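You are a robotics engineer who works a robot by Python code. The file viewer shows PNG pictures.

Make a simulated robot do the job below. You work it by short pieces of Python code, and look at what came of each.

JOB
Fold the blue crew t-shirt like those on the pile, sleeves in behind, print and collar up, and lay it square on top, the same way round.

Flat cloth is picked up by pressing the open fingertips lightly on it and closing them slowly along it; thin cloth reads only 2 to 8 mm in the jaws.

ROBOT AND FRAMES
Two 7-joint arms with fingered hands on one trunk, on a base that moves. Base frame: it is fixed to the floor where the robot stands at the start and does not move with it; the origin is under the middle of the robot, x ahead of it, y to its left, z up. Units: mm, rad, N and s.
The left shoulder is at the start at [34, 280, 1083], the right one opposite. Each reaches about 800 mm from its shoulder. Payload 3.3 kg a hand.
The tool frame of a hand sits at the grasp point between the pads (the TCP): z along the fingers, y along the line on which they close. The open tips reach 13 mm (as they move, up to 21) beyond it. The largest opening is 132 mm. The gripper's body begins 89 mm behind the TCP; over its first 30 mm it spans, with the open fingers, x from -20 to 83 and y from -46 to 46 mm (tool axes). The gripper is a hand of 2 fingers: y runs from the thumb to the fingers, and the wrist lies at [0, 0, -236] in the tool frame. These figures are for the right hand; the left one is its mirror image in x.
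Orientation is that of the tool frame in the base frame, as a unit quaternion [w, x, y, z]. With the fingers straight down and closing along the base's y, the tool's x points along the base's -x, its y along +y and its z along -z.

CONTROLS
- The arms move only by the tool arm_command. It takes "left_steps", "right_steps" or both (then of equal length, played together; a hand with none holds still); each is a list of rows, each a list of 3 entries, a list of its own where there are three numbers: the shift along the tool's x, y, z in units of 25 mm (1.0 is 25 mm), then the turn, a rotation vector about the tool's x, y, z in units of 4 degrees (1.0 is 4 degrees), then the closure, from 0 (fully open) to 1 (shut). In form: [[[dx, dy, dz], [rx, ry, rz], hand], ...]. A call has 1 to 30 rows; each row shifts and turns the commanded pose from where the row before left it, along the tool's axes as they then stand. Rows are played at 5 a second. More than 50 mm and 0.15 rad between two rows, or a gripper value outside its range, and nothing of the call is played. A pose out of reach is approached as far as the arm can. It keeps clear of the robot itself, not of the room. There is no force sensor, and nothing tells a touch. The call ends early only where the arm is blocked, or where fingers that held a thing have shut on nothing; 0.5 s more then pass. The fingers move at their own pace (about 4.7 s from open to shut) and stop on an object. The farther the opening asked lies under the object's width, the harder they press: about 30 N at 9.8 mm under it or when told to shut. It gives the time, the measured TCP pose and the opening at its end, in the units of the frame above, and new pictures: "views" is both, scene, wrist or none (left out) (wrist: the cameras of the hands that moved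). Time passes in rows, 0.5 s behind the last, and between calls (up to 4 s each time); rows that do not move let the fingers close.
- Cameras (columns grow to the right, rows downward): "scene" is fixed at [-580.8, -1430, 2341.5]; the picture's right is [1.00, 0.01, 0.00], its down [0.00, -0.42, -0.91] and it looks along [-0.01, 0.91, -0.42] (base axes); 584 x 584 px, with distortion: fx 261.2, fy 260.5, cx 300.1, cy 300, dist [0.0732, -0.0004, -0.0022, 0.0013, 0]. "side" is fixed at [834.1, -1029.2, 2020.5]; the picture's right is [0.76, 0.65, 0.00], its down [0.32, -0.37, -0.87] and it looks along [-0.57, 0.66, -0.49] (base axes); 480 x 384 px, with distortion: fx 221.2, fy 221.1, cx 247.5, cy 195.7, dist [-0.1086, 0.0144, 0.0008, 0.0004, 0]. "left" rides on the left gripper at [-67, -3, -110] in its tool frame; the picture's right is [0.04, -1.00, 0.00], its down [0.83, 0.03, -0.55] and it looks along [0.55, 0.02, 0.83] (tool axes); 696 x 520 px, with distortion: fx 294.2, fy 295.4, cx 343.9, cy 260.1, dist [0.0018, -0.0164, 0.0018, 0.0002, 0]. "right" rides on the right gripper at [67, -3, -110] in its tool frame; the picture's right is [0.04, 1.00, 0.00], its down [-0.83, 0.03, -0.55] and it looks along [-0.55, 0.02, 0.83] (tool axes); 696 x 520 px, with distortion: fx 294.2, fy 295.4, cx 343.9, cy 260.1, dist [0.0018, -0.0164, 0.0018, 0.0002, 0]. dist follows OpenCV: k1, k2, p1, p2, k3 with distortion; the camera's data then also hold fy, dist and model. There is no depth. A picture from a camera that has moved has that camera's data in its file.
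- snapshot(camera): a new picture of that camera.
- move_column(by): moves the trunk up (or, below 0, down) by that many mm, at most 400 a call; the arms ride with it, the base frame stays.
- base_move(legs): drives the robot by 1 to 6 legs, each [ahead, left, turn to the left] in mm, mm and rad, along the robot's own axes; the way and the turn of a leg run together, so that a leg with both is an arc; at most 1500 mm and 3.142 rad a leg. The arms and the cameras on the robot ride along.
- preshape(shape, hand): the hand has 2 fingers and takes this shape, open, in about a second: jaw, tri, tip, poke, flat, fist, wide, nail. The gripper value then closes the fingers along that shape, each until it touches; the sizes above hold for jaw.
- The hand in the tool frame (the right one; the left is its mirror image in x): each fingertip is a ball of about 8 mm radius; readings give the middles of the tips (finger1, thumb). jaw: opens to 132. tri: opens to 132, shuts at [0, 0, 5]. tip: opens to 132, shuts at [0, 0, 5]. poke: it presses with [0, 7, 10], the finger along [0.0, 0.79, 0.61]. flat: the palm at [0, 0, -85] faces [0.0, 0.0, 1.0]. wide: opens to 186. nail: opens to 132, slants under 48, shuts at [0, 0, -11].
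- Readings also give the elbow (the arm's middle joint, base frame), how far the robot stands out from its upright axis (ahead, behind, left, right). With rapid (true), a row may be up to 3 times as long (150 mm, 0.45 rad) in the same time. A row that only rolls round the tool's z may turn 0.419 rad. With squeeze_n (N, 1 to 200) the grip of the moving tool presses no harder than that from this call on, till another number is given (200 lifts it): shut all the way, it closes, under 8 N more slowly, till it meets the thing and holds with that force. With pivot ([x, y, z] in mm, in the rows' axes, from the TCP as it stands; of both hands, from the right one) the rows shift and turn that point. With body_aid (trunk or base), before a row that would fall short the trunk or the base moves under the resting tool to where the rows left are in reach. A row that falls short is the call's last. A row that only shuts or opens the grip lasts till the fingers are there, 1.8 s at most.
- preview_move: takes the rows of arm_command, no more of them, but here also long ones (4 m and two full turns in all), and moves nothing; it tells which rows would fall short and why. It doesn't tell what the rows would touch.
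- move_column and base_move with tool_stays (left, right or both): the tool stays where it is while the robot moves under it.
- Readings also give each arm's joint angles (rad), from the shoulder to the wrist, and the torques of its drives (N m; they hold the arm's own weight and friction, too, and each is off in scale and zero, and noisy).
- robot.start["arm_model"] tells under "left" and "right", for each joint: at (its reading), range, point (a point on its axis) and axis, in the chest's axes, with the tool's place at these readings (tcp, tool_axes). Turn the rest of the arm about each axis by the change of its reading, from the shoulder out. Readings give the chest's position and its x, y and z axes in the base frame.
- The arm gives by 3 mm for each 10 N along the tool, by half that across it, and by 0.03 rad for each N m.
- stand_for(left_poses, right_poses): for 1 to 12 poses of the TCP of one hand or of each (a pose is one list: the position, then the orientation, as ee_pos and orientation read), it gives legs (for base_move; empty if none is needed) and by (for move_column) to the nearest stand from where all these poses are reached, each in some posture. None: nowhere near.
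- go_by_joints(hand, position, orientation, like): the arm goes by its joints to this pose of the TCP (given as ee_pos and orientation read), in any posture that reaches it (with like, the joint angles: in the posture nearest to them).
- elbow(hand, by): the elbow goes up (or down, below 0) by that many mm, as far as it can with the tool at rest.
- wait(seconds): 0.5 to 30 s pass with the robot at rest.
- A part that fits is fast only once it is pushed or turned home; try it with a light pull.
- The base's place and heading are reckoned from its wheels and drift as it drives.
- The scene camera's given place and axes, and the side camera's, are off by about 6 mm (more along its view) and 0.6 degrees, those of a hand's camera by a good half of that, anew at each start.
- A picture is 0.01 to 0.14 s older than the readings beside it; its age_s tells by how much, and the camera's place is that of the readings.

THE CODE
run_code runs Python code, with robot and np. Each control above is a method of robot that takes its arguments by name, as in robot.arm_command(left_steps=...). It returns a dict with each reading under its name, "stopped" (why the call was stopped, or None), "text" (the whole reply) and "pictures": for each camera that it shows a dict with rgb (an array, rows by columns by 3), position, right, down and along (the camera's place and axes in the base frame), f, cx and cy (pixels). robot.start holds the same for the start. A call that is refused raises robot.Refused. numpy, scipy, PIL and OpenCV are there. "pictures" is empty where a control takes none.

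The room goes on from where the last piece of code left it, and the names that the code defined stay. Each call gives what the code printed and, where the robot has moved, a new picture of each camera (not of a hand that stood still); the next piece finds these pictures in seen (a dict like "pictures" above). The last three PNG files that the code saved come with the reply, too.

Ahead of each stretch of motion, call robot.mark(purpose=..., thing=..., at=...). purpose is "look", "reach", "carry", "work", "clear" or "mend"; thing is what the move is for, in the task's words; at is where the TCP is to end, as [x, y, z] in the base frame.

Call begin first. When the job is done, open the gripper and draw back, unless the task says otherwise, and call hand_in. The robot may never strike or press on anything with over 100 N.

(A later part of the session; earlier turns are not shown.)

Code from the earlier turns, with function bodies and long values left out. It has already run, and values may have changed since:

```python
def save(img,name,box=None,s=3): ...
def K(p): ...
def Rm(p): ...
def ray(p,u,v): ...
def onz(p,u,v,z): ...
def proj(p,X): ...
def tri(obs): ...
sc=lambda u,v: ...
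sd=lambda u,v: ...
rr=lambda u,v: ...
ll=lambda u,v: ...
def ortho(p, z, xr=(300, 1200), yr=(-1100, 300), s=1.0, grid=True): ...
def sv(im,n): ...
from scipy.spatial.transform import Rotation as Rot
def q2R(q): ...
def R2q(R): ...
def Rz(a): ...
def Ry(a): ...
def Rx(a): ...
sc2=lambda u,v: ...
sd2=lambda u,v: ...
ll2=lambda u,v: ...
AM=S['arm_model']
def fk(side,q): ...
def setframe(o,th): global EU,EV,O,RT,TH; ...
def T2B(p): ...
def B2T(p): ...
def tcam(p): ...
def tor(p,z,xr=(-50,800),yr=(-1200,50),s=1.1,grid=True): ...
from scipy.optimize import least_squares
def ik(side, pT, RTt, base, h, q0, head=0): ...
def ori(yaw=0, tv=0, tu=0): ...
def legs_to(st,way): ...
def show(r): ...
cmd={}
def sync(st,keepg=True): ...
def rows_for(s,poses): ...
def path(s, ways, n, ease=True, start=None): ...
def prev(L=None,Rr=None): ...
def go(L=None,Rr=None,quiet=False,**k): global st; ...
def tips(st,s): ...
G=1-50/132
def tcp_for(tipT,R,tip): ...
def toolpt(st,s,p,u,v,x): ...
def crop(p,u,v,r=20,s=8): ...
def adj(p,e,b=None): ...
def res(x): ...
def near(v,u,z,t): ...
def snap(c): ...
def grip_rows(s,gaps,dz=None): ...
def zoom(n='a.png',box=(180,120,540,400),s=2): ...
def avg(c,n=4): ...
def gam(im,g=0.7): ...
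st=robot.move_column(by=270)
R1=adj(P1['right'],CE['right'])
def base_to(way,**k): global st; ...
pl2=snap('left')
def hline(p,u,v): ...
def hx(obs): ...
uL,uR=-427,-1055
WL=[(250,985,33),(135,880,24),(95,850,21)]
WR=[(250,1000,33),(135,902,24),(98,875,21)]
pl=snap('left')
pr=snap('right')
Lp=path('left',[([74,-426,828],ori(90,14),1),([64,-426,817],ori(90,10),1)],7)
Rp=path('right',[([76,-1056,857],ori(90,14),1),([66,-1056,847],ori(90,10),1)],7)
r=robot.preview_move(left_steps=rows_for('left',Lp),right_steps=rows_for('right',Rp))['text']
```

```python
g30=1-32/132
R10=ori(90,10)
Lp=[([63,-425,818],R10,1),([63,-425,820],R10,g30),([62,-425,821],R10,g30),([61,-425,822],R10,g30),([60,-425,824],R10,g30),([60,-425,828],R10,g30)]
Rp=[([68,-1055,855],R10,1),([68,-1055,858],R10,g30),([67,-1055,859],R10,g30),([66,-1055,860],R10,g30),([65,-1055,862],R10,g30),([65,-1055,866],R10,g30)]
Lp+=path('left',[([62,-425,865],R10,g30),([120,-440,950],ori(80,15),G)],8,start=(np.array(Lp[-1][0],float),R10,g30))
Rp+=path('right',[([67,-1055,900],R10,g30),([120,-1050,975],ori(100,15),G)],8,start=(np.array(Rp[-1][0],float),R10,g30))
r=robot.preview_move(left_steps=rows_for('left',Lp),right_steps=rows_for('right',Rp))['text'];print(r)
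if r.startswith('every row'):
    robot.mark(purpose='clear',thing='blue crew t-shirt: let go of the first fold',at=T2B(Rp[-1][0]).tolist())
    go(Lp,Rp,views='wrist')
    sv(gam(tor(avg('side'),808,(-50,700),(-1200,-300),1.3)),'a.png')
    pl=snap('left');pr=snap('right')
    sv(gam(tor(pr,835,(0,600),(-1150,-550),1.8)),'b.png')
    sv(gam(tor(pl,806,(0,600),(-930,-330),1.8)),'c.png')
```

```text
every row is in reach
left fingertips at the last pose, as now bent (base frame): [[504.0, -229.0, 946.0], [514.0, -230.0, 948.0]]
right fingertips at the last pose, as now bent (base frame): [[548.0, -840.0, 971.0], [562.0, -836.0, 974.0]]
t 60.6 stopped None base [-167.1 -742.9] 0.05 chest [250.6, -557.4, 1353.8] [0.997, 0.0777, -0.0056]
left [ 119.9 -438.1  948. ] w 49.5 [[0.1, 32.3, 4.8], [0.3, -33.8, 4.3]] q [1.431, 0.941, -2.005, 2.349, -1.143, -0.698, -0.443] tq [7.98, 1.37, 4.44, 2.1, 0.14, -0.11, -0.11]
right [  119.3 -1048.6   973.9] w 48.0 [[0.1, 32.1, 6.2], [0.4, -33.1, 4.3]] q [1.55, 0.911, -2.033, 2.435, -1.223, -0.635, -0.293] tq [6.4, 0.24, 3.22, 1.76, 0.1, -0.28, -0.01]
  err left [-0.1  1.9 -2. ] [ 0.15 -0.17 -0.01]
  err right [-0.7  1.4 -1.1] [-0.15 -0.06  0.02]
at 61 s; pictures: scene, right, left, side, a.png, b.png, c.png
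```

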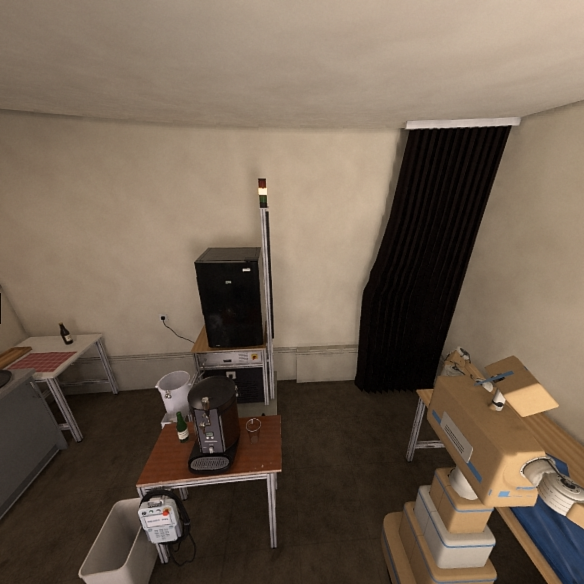

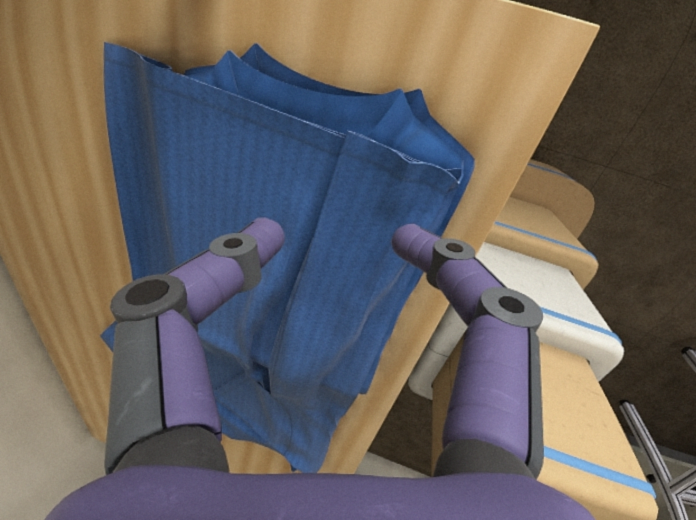

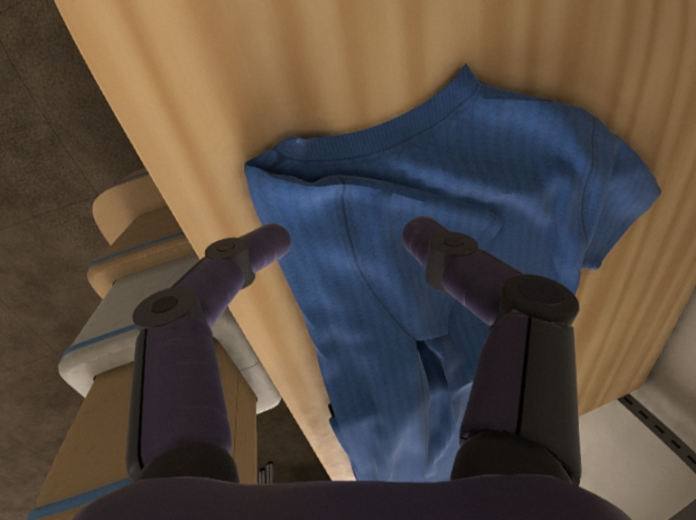

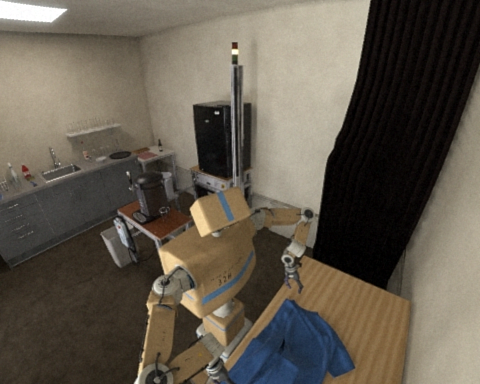

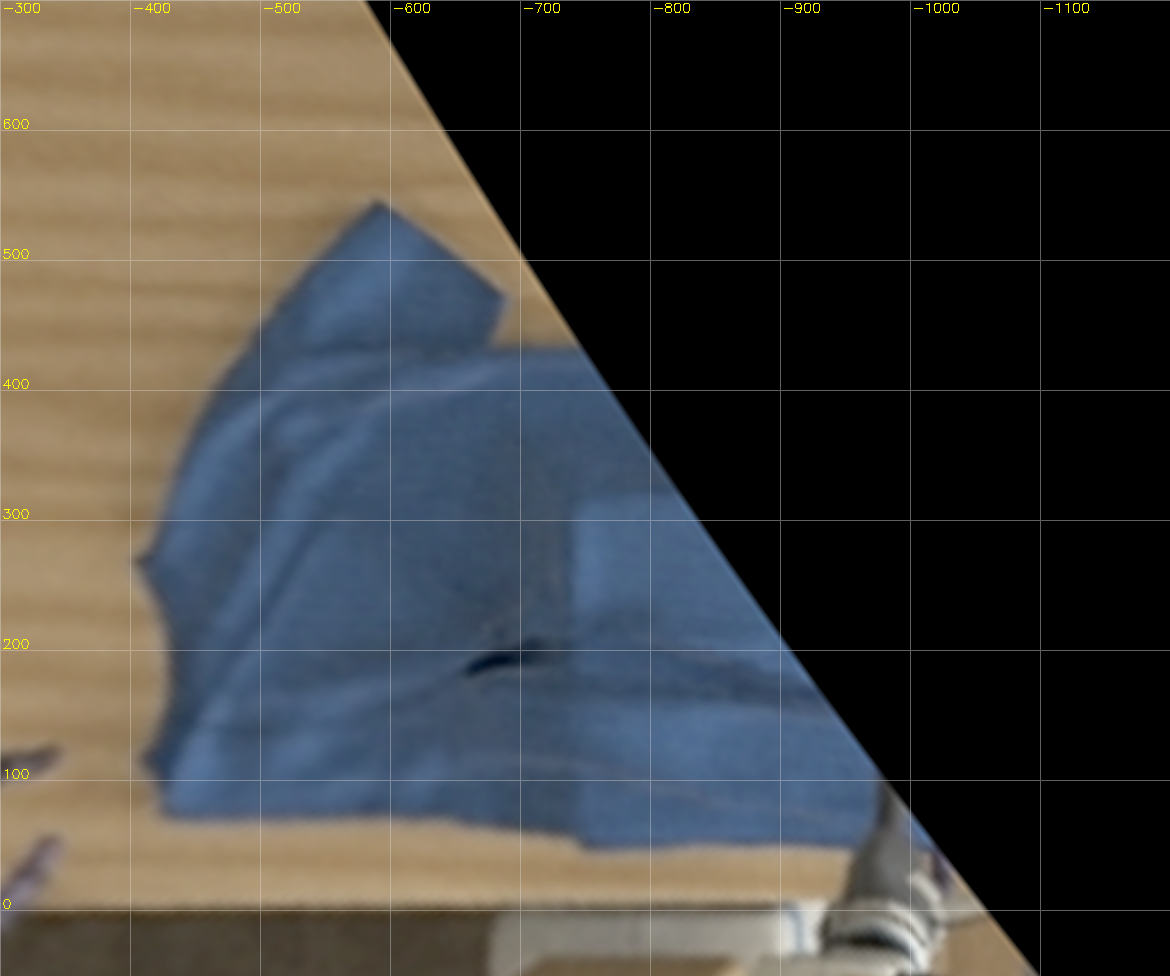

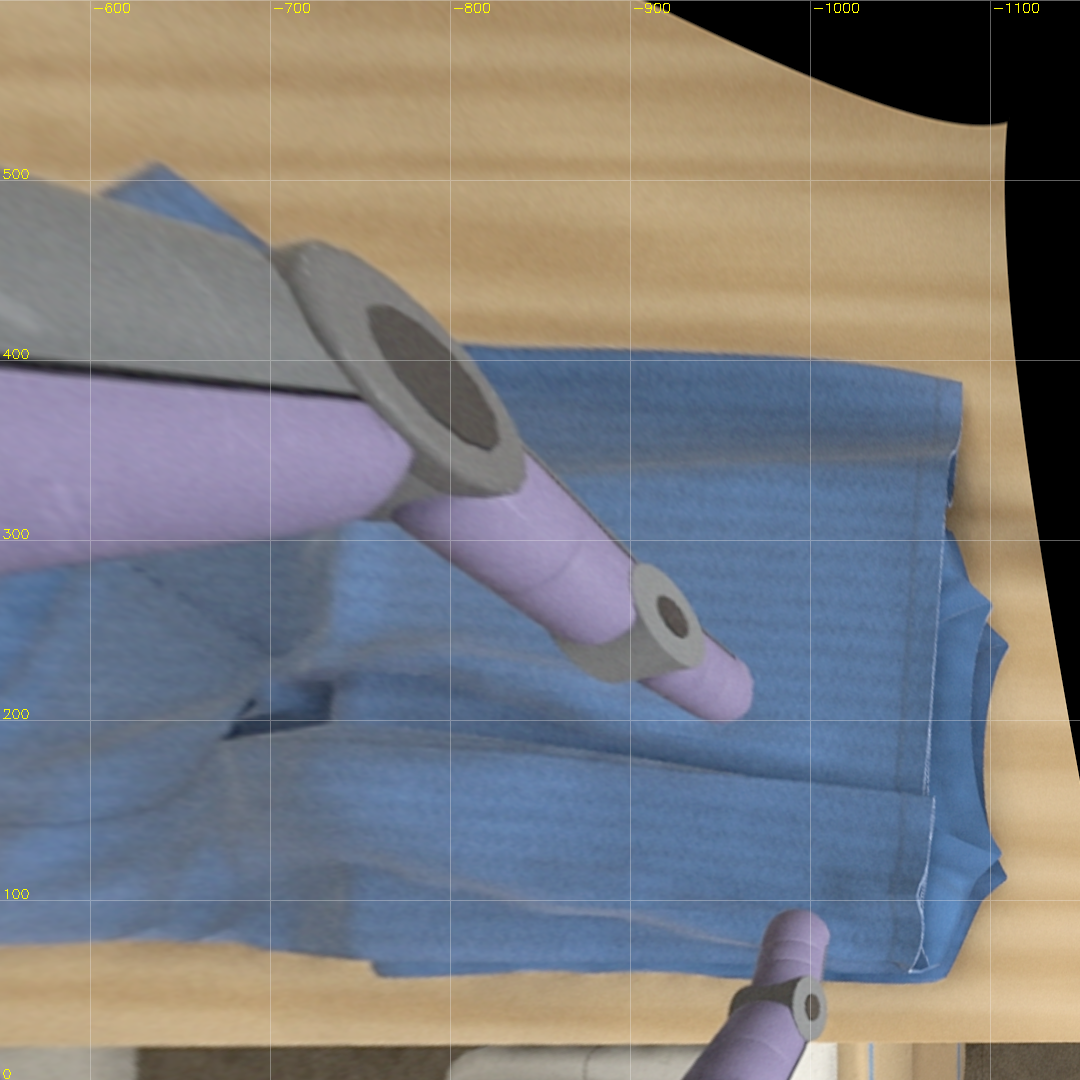

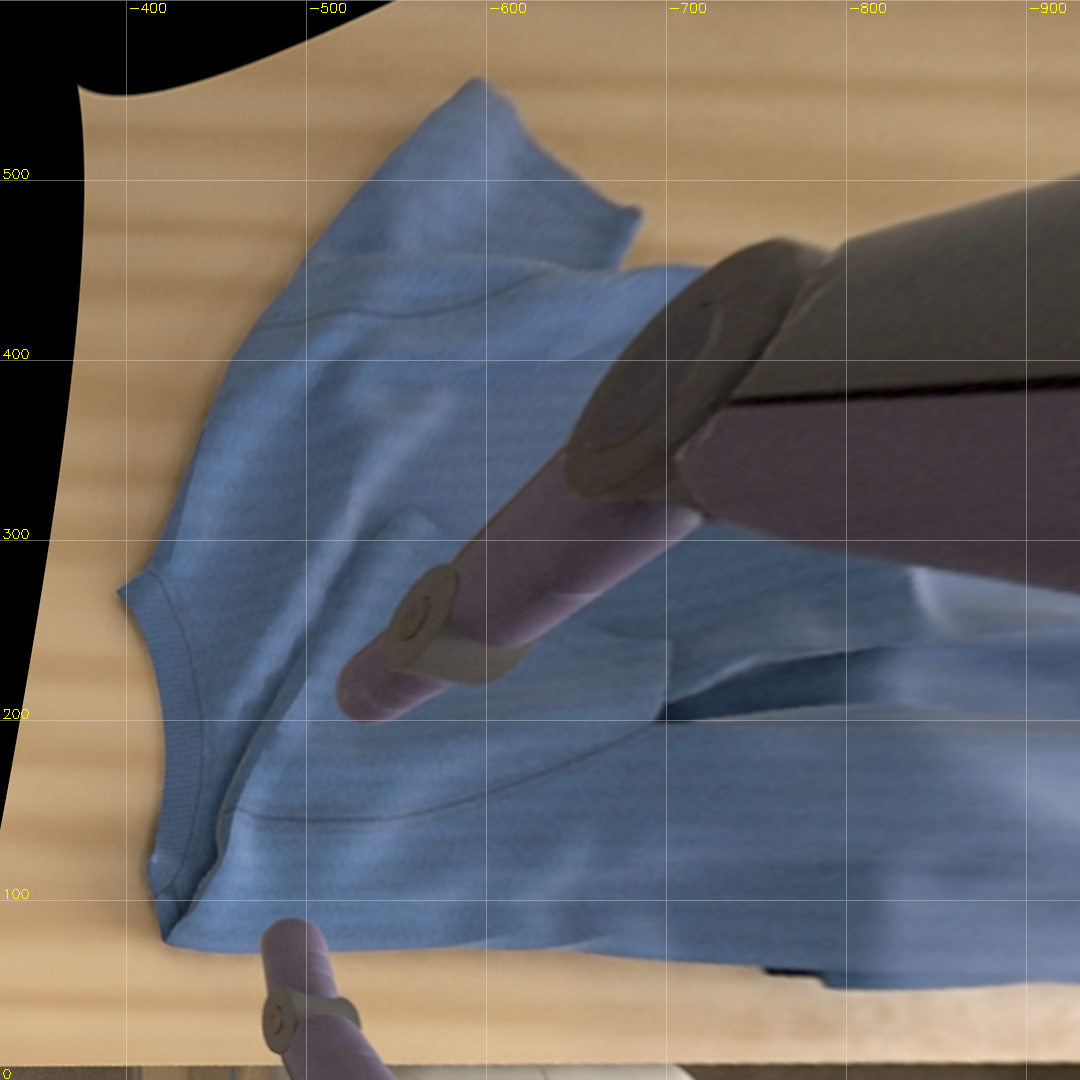

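```python
def ik2(side,pT,RTt,base,h,q0,head=0):
    pitch=np.interp(h,[1083,1353],[4.1,0.4]); off=np.interp(h,[1083,1353],[17.5,5])
    Rb=Rz(head); Cc=Rb@Ry(pitch); cp=np.array([base[0],base[1],h])+Rb@np.array([off,0,0])
    pc=Cc.T@(np.array(pT,float)-cp); Rc=Cc.T@RTt
    lo,hi=np.array(AM[side]['range']).T
    def f(q):
        p,R,_=fk(side,q)
        return np.r_[(p-pc),200*Rot.from_matrix(R@Rc.T).as_rotvec(),1.0*(q-q0)]
    r=least_squares(f,np.clip(q0,lo+0.051,hi-0.051),bounds=(lo+0.05,hi-0.05),max_nfev=60)
    return r.x,np.linalg.norm(r.fun[:6])
for H in [1140,1180,1220]:
  for side,seq in [('left',[(400,-590,960,20,35),(515,-596,816,0,48),(400,-585,940,0,45),(250,-575,920,0,35),(130,-570,830,0,25)]),('right',[(320,-1045,975,160,20),(408,-1040,816,180,28),(340,-1040,900,180,35),(240,-1040,860,180,42)])]:
    q=np.array(st[side+'_joint angles'])
    for v,u,z,yw,t in seq:
        q,e=ik2(side,[v,u,z],ori(yw,t),(-166,-743),H,q); print(H,side,v,q.round(2),round(e,1))
```

```text
1140 left 400 [ 2.03  0.25 -1.9   1.53 -1.19 -0.19 -1.52] 0.0
1140 left 515 [ 1.65 -0.01 -2.33  0.91 -0.55 -0.3  -2.05] 0.0
1140 left 400 [ 2.12  0.21 -2.2   1.76 -0.94 -0.4  -1.64] 0.0
1140 left 250 [ 2.29  0.19 -2.17  2.31 -1.08 -0.34 -1.12] 0.0
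1140 left 130 [ 2.36 -0.35 -2.52  2.46 -0.57 -0.44 -0.76] 16.8
1140 right 320 [ 2.15  0.71 -1.87  1.74 -1.37  0.1  -1.77] 0.0
1140 right 408 [ 1.78  0.57 -2.1   1.43 -0.83 -0.19 -2.28] 0.0
1140 right 340 [ 2.02  0.78 -2.06  1.99 -1.02 -0.39 -2.01] 0.0
1140 right 240 [ 2.13  0.72 -2.52  2.46 -0.82 -0.91 -1.68] 0.6
1180 left 400 [ 1.94  0.25 -1.94  1.53 -1.12 -0.26 -1.52] 0.0
1180 left 515 [ 1.52 -0.06 -2.39  0.75 -0.48 -0.26 -2.06] 0.0
1180 left 400 [ 2.03  0.18 -2.26  1.73 -0.86 -0.47 -1.64] 0.0
1180 left 250 [ 2.17  0.13 -2.25  2.28 -1.04 -0.47 -1.11] 0.0
1180 left 130 [ 2.08 -0.3  -2.52  2.46 -0.83 -0.66 -0.66] 1.0
1180 right 320 [ 2.06  0.72 -1.91  1.77 -1.28  0.02 -1.75] 0.0
1180 right 408 [ 1.69  0.53 -2.15  1.36 -0.73 -0.2  -2.29] 0.0
1180 right 340 [ 1.93  0.77 -2.13  1.95 -0.9  -0.47 -2.05] 0.0
1180 right 240 [ 1.78  0.89 -2.24  2.37 -0.85 -1.01 -1.93] 0.0
1220 left 400 [ 1.86  0.23 -2.    1.51 -1.04 -0.32 -1.53] 0.0
1220 left 515 [ 1.34 -0.16 -2.48  0.46 -0.4  -0.15 -2.07] 0.0
1220 left 400 [ 1.94  0.14 -2.33  1.68 -0.78 -0.52 -1.65] 0.0
1220 left 250 [ 2.05  0.08 -2.34  2.22 -1.   -0.58 -1.12] 0.0
1220 left 130 [ 1.79 -0.15 -2.45  2.35 -1.1  -0.75 -0.71] 0.0
1220 right 320 [ 1.97  0.72 -1.96  1.77 -1.2  -0.06 -1.75] 0.0
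1220 right 408 [ 1.59  0.48 -2.21  1.26 -0.62 -0.19 -2.31] 0.0
1220 right 340 [ 1.83  0.74 -2.2   1.9  -0.77 -0.53 -2.11] 0.0
1220 right 240 [ 1.64  0.91 -2.34  2.27 -0.43 -1.07 -2.31] 0.0
at 61 s; pictures: none, as the robot has not moved
```

```python
G2=1-50/132; G3=1-42/132
Lp=path('left',[([370,-570,965],ori(0,32),G2)],15); Rp=path('right',[([310,-1042,965],ori(180,20),G3)],15)
r=robot.preview_move(left_steps=rows_for('left',Lp),right_steps=rows_for('right',Rp))['text'];print(r)
if r.startswith('every row'):
    robot.mark(purpose='reach',thing='blue crew t-shirt: far sleeve and far hem corner',at=T2B([515,-596,816]).tolist())
    go(Lp,Rp)
    st=robot.move_column(by=-160,tool_stays='both'); show(st)
    for s in ['left','right']: print('  err',s,(B2T(st[s+'_ee_pos'])-cmd[s][0]).round(1))
    pl=snap('left');pr=snap('right')
    sv(gam(tor(pr,805,(150,560),(-1150,-750),2.5)),'b.png')
    sv(gam(tor(pl,806,(150,600),(-830,-350),2.2)),'c.png')
```

```text
every row is in reach
left fingertips at the last pose, as now bent (base frame): [[765.0, -307.0, 959.0], [770.0, -374.0, 959.0]]
right fingertips at the last pose, as now bent (base frame): [[744.0, -848.0, 958.0], [739.0, -784.0, 959.0]]
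t 64.8 stopped None base [-167.1 -742.9] 0.05 chest [252.5, -558.3, 1352.8] [0.997, 0.0777, -0.007]
left [ 370.2 -568.3  962.4] w 49.5 [[0.1, 32.3, 4.8], [0.3, -33.8, 4.3]] q [1.55, 0.288, -2.091, 1.482, -0.822, -0.504, -1.993] tq [13.55, 0.31, 5.6, -0.17, 0.34, -0.23, -0.09]
right [  309.5 -1041.5   963.5] w 41.2 [[0.3, 29.1, 5.0], [-0.1, -30.0, 5.6]] q [1.6, 0.684, -2.054, 1.695, -0.902, -0.332, -2.178] tq [10.13, -0.28, 4.46, -0.15, 0.26, -0.21, 0.0]
  err left [ 0.2  1.7 -2.6] [ 0.07 -0.19  0.01]
  err right [-0.5  0.5 -1.5] [ 0.18 -0.18 -0.08]
t 67.8 stopped None base [-167.1 -742.9] 0.05 chest [256.7, -557.9, 1192.8] [0.9965, 0.0777, -0.0303]
left [ 370.3 -568.3  963.5] w 49.5 [[0.1, 32.3, 4.8], [0.3, -33.8, 4.3]] q [1.922, 0.358, -1.909, 1.698, -1.176, -0.278, -1.82] tq [12.38, 0.36, 5.63, -1.24, 0.3, -0.39, -0.09]
right [  310.1 -1041.2   964.5] w 41.2 [[0.3, 29.1, 5.0], [-0.1, -30.0, 5.6]] q [2.0, 0.74, -1.909, 1.866, -1.265, -0.054, -2.025] tq [9.06, -2.14, 4.44, -2.09, 0.29, -0.3, -0.01]
  err left [ 0.3  1.7 -1.5]
  err right [ 0.1  0.8 -0.5]
at 68 s; pictures: scene, right, left, side, b.png, c.png
```

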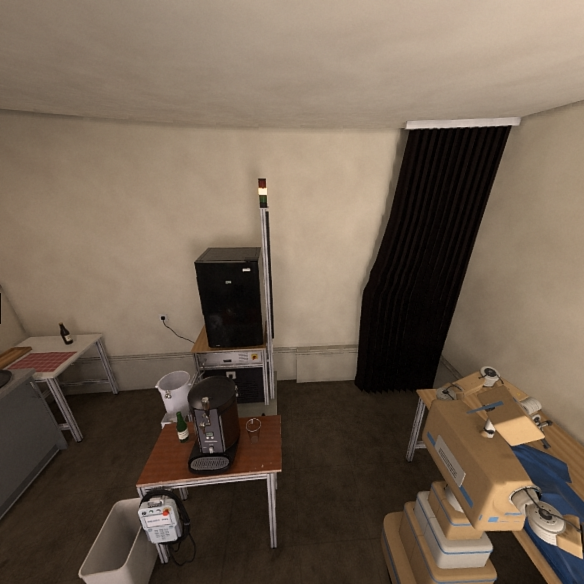

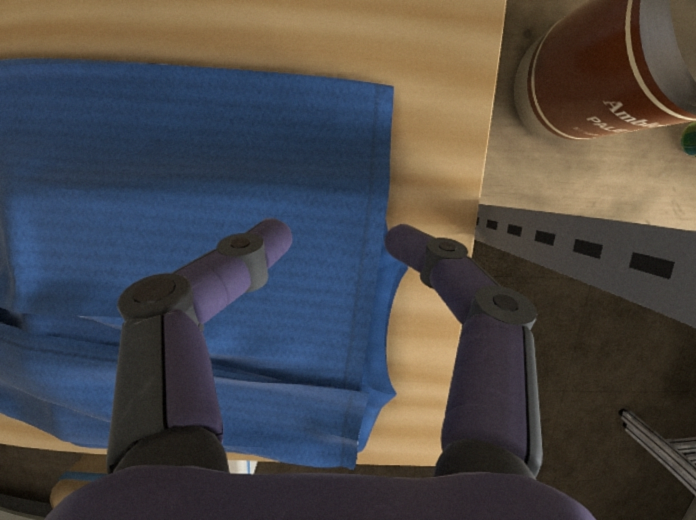

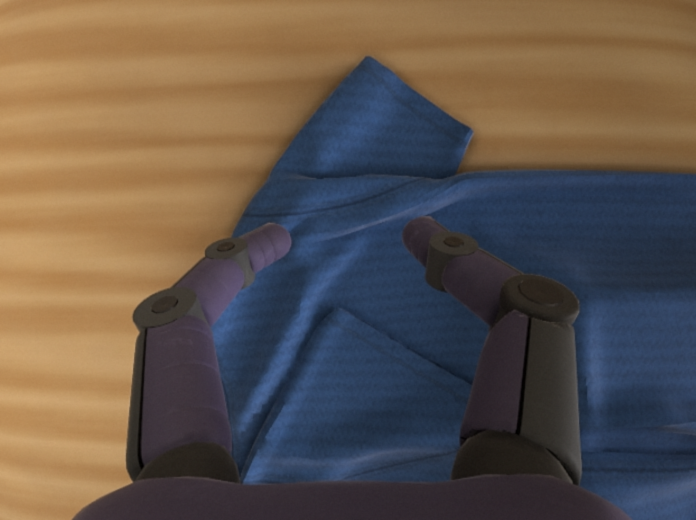

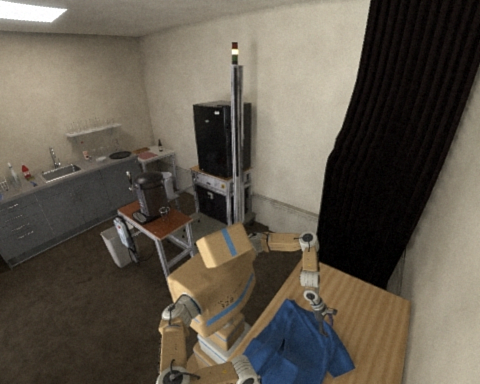

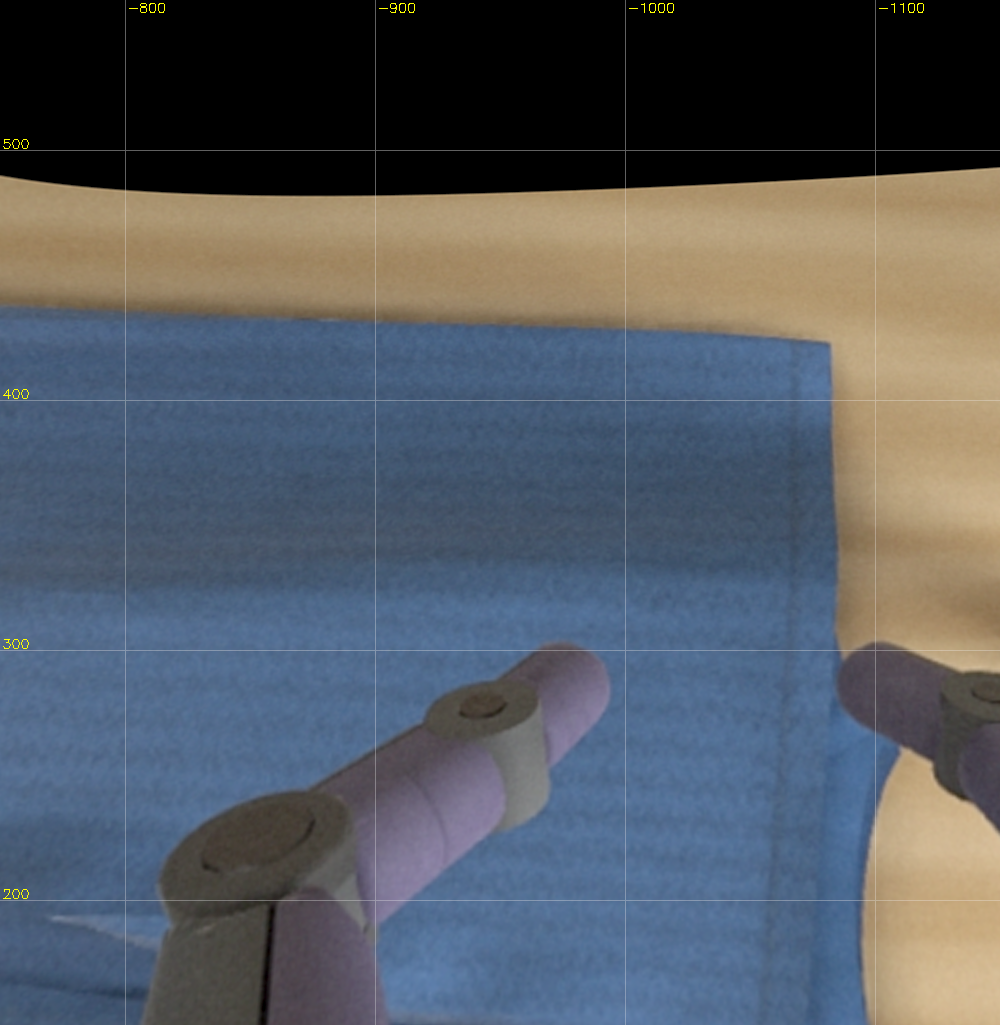

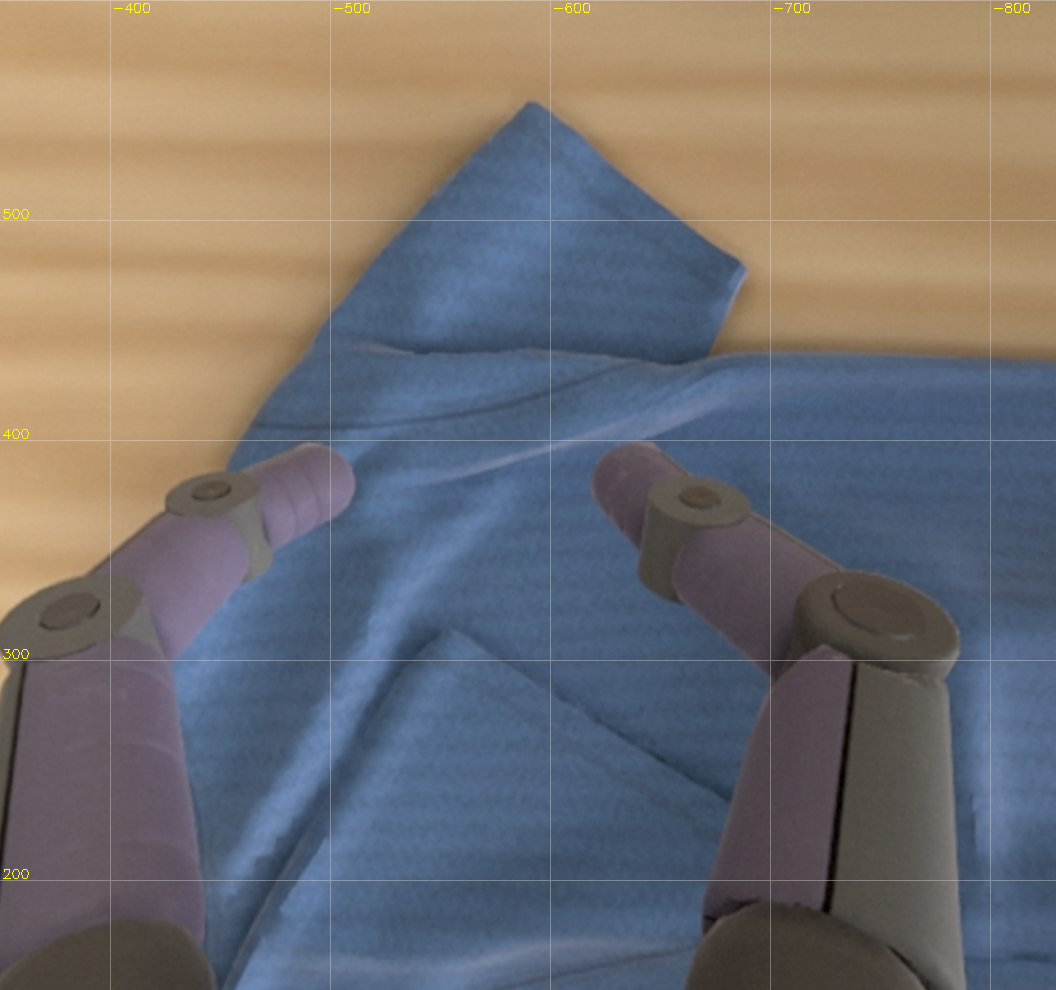

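```python
def mid(v,u,z,R,g,tz=5.): return (np.array([v,u,z],float)-R@np.array([0,0,tz]),R,g)
RL=ori(0,50);RR=ori(180,28)
Lp=path('left',[mid(490,-594,860,ori(0,48),G2),mid(515,-595,822,RL,G2)],9)+[mid(515,-595,814,RL,G2),mid(515,-595,810,RL,G2),mid(515,-595,808.5,RL,G2)]
Rp=path('right',[mid(395,-1041,875,RR,G3),mid(409,-1041,824,RR,G3)],9)+[mid(409,-1041,815,RR,G3),mid(409,-1041,810,RR,G3),mid(409,-1041,808,RR,G3)]
r=robot.preview_move(left_steps=rows_for('left',Lp),right_steps=rows_for('right',Rp))['text'];print(r)
if r.startswith('every row'):
    go(Lp,Rp,views='wrist')
    for s in ['left','right']: print(tips(st,s))
    zoom('a.png',(160,60,560,380),2)
```

```text
every row is in reach
left fingertips at the last pose, as now bent (base frame): [[909.0, -322.0, 807.0], [914.0, -388.0, 807.0]]
right fingertips at the last pose, as now bent (base frame): [[841.0, -837.0, 807.0], [836.0, -778.0, 807.0]]
t 70.3 stopped None base [-167.1 -742.9] 0.05 chest [255.7, -558.0, 1193.1] [0.9966, 0.0776, -0.0294]
left [ 512.4 -593.2  811.8] w 49.5 [[0.1, 32.3, 4.8], [0.4, -33.4, 4.5]] q [1.407, 0.023, -2.187, 0.782, -0.431, -0.422, -2.281] tq [12.0, -0.11, 2.88, -0.45, 0.05, 0.28, -0.17]
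right [  407.3 -1040.1   815.5] w 41.8 [[0.3, 29.1, 5.0], [0.6, -29.8, 5.5]] q [1.578, 0.562, -2.021, 1.356, -0.768, -0.286, -2.363] tq [7.41, -1.21, 2.44, -0.42, 0.1, 0.32, 0.01]
  err left [1.2 1.8 0.1] [ 0.12 -0.21  0.31]
  err right [0.6 0.9 3.1] [-0.19 -0.62  0.15]
[array([ 515.8, -560.9,  808.7]), array([ 515.7, -626.6,  808.5])]
[array([  410. , -1069.2,   811.4]), array([  410.3, -1010.3,   810.9])]
at 70 s; pictures: scene, right, left, side, a.png
```

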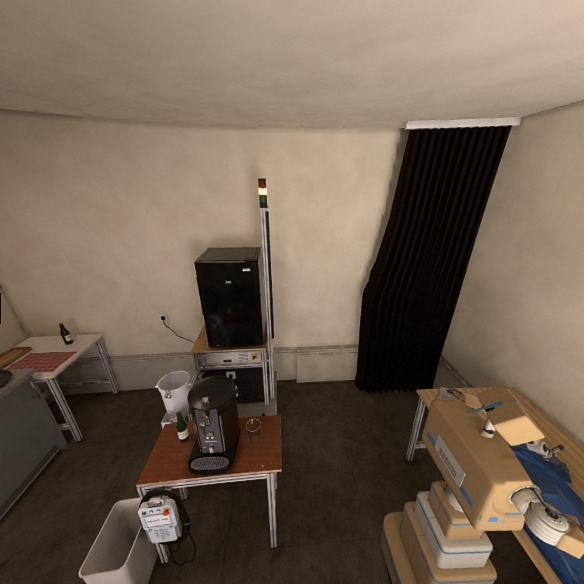

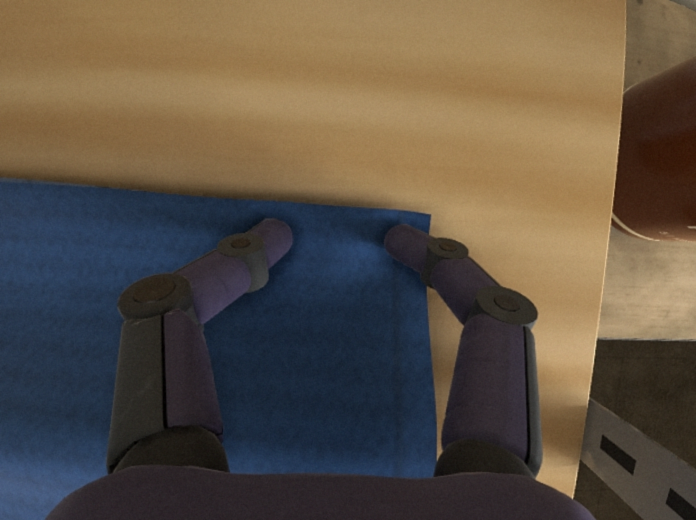

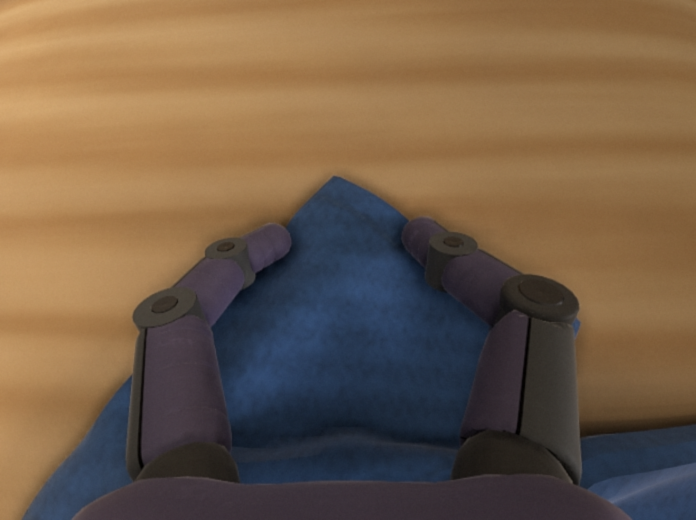

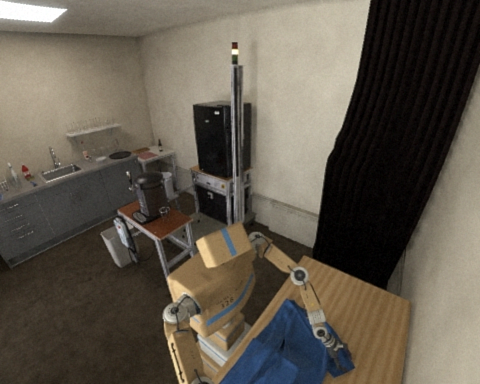

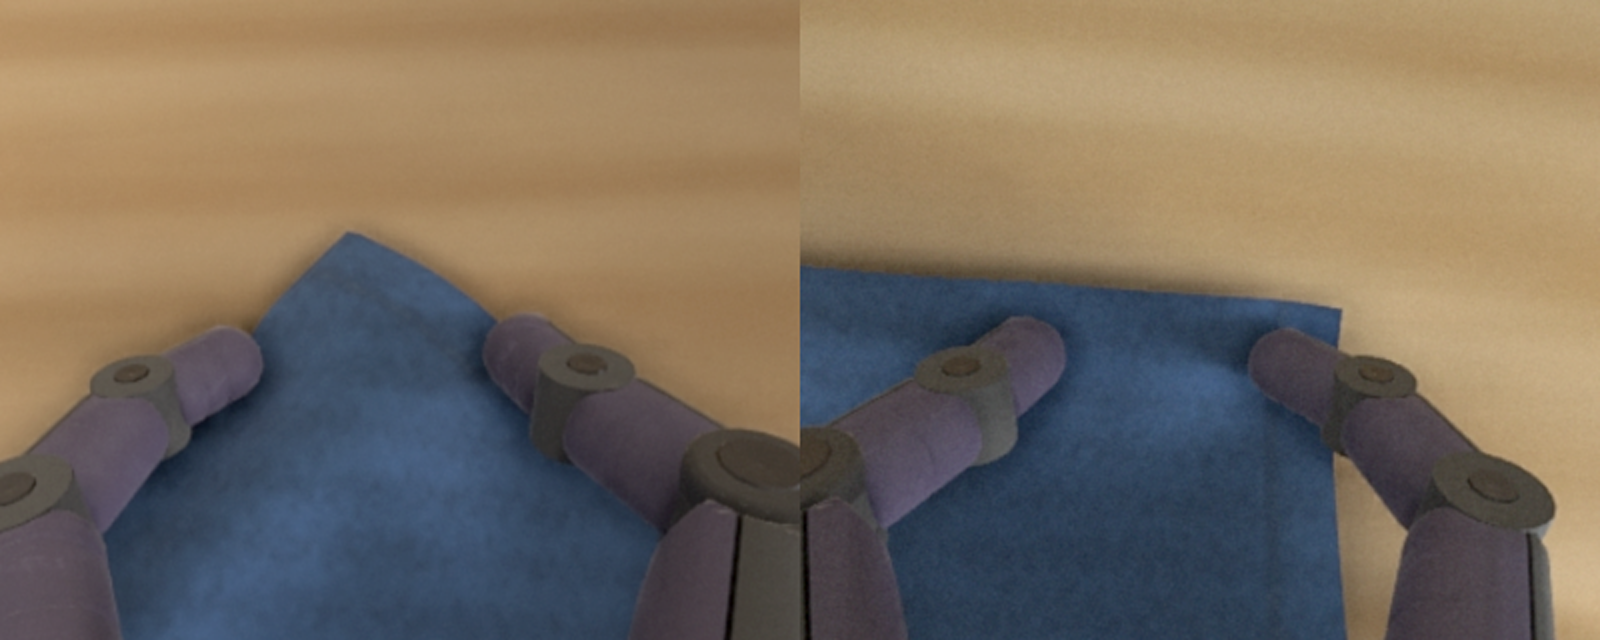

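```python
gl=[50,45,40,35,30,25,20,15,0,0,0]; gr=[42,42,38,34,30,25,20,15,0,0,0]
Lp=[mid(515,-595,807.3,RL,1-w/132,5 if w>0 else 3.5) for w in gl]
Rp=[mid(409,-1041+12*(42-w)/42,808,RR,1-w/132,5 if w>0 else 3.5) for w in gr]
robot.mark(purpose='reach',thing='blue crew t-shirt: pinch far sleeve and hem corner',at=T2B(Lp[-1][0]).tolist())
go(Lp,Rp,views='wrist')
for s in ['left','right']: print(tips(st,s))
zoom('a.png',(160,100,560,420),2)
```

```text
t 72.8 stopped None base [-167.1 -742.9] 0.05 chest [255.3, -558.3, 1193.0] [0.9966, 0.0776, -0.029]
left [ 513.6 -594.4  809.7] w 17.0 [[0.2, 7.1, 1.1], [0.7, -10.5, 0.9]] q [1.395, 0.016, -2.19, 0.759, -0.415, -0.414, -2.288] tq [12.48, 1.05, 2.8, -0.56, -0.11, 0.16, -0.11]
right [  407.7 -1029.1   813.2] w 13.5 [[1.3, 6.6, 1.2], [0.1, -10.1, 1.6]] q [1.569, 0.532, -2.014, 1.339, -0.778, -0.286, -2.344] tq [7.63, -1.77, 2.86, 0.3, 0.05, 0.59, 0.01]
  err left [1.3 0.6 0.2] [-0.15 -0.46  0.06]
  err right [ 0.3 -0.1  2.1] [ 0.1  -0.27 -0.02]
[array([ 514.3, -587.3,  808.8]), array([ 513.8, -604.9,  808.6])]
[array([  409.4, -1035.7,   812.7]), array([  408.5, -1019. ,   811.9])]
at 73 s; pictures: scene, right, left, side, a.png
```

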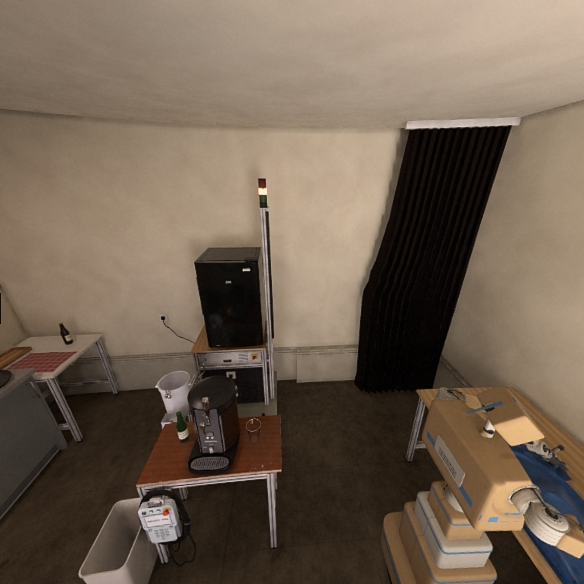

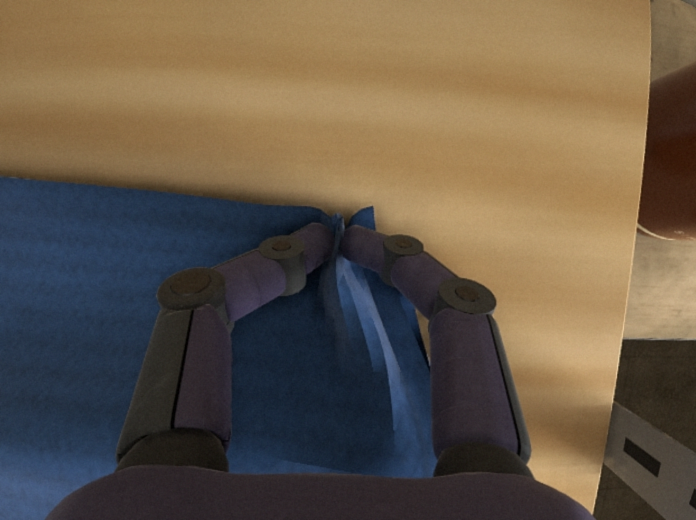

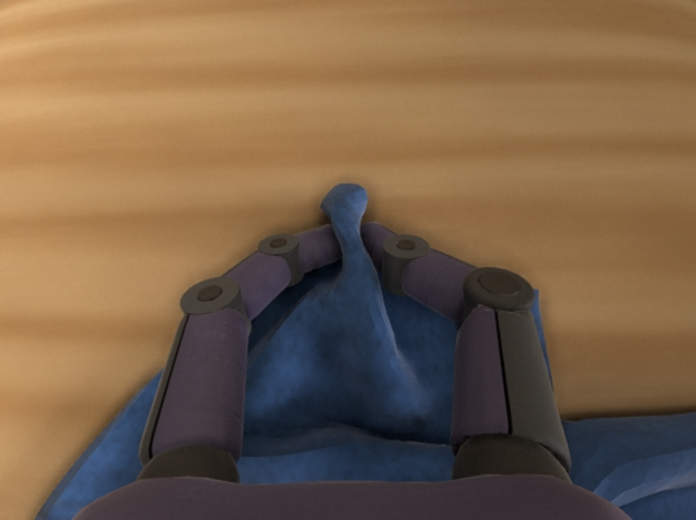

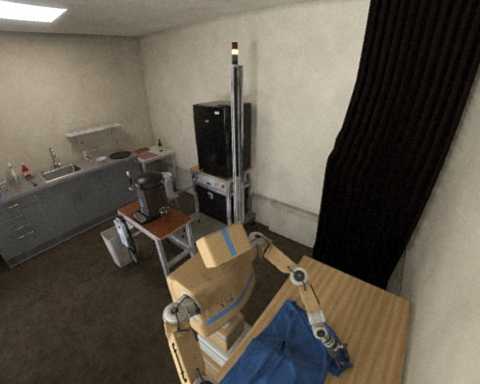

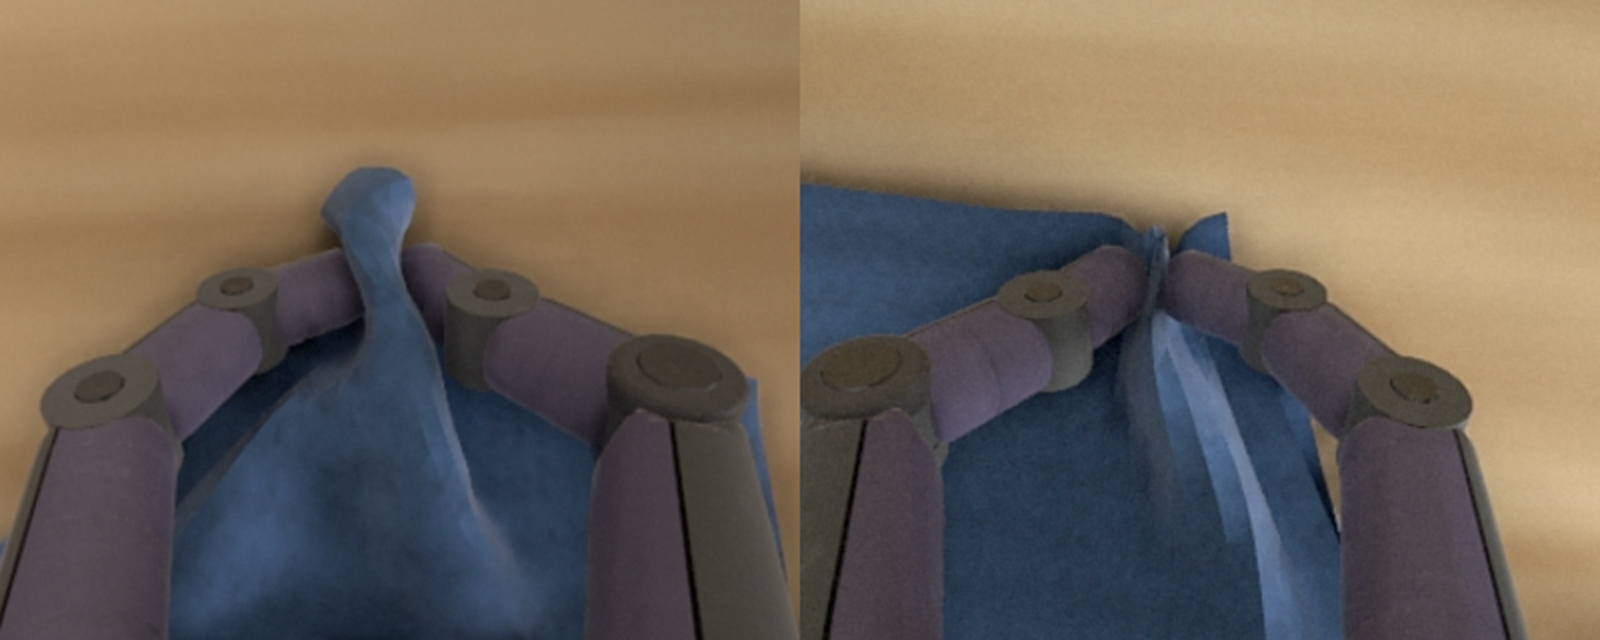

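```python
Lp=path('left',[([508,-593,860],ori(0,50),1),([455,-588,945],ori(0,48),1),([340,-580,985],ori(0,42),1),([230,-574,940],ori(0,32),1),([165,-572,865],ori(0,24),1)],24)
Rp=path('right',[([406,-1030,845],ori(180,29),1),([385,-1031,895],ori(180,31),1),([336,-1033,922],ori(180,35),1),([285,-1035,905],ori(180,38),1),([256,-1036,876],ori(180,40),1)],24)
r=robot.preview_move(left_steps=rows_for('left',Lp),right_steps=rows_for('right',Rp))['text'];print(r)
if r.startswith('every row'):
    robot.mark(purpose='work',thing='blue crew t-shirt: fold the second side and sleeve in',at=T2B([135,-572,826]).tolist())
    go(Lp,Rp,views='wrist')
    sv(gam(tor(avg('side'),808,(-50,700),(-1200,-300),1.3)),'a.png')
    pl=snap('left');pr=snap('right')
    sv(gam(tor(pr,838,(50,450),(-1150,-750),2.5)),'b.png')
```

```text
every row is in reach
left fingertips at the last pose, as now bent (base frame): [[561.0, -351.0, 862.0], [562.0, -368.0, 862.0]]
right fingertips at the last pose, as now bent (base frame): [[688.0, -822.0, 874.0], [686.0, -805.0, 874.0]]
t 78.9 stopped None base [-167.1 -742.9] 0.05 chest [255.7, -558.3, 1192.9] [0.9965, 0.0777, -0.0295]
left [ 165.4 -570.   862.5] w 8.0 [[-0.1, 8.2, 4.0], [-0.2, -11.3, 4.6]] q [1.888, 0.136, -2.173, 2.403, -1.227, -0.539, -0.932] tq [10.16, 1.48, 3.82, 0.99, -0.55, 0.0, -0.12]
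right [  255.8 -1035.1   875.4] w 13.2 [[1.3, 6.6, 1.2], [0.1, -10.1, 1.6]] q [1.691, 0.871, -2.059, 2.321, -1.03, -0.915, -1.857] tq [7.36, -0.39, 3.91, 0.24, 0.14, -0.49, -0.01]
  err left [ 0.4  2.  -2.5] [ 0.23 -0.16  0.09]
  err right [-0.2  0.9 -0.6] [0.07 0.23 0.23]
at 79 s; pictures: scene, right, left, side, a.png, b.png
```

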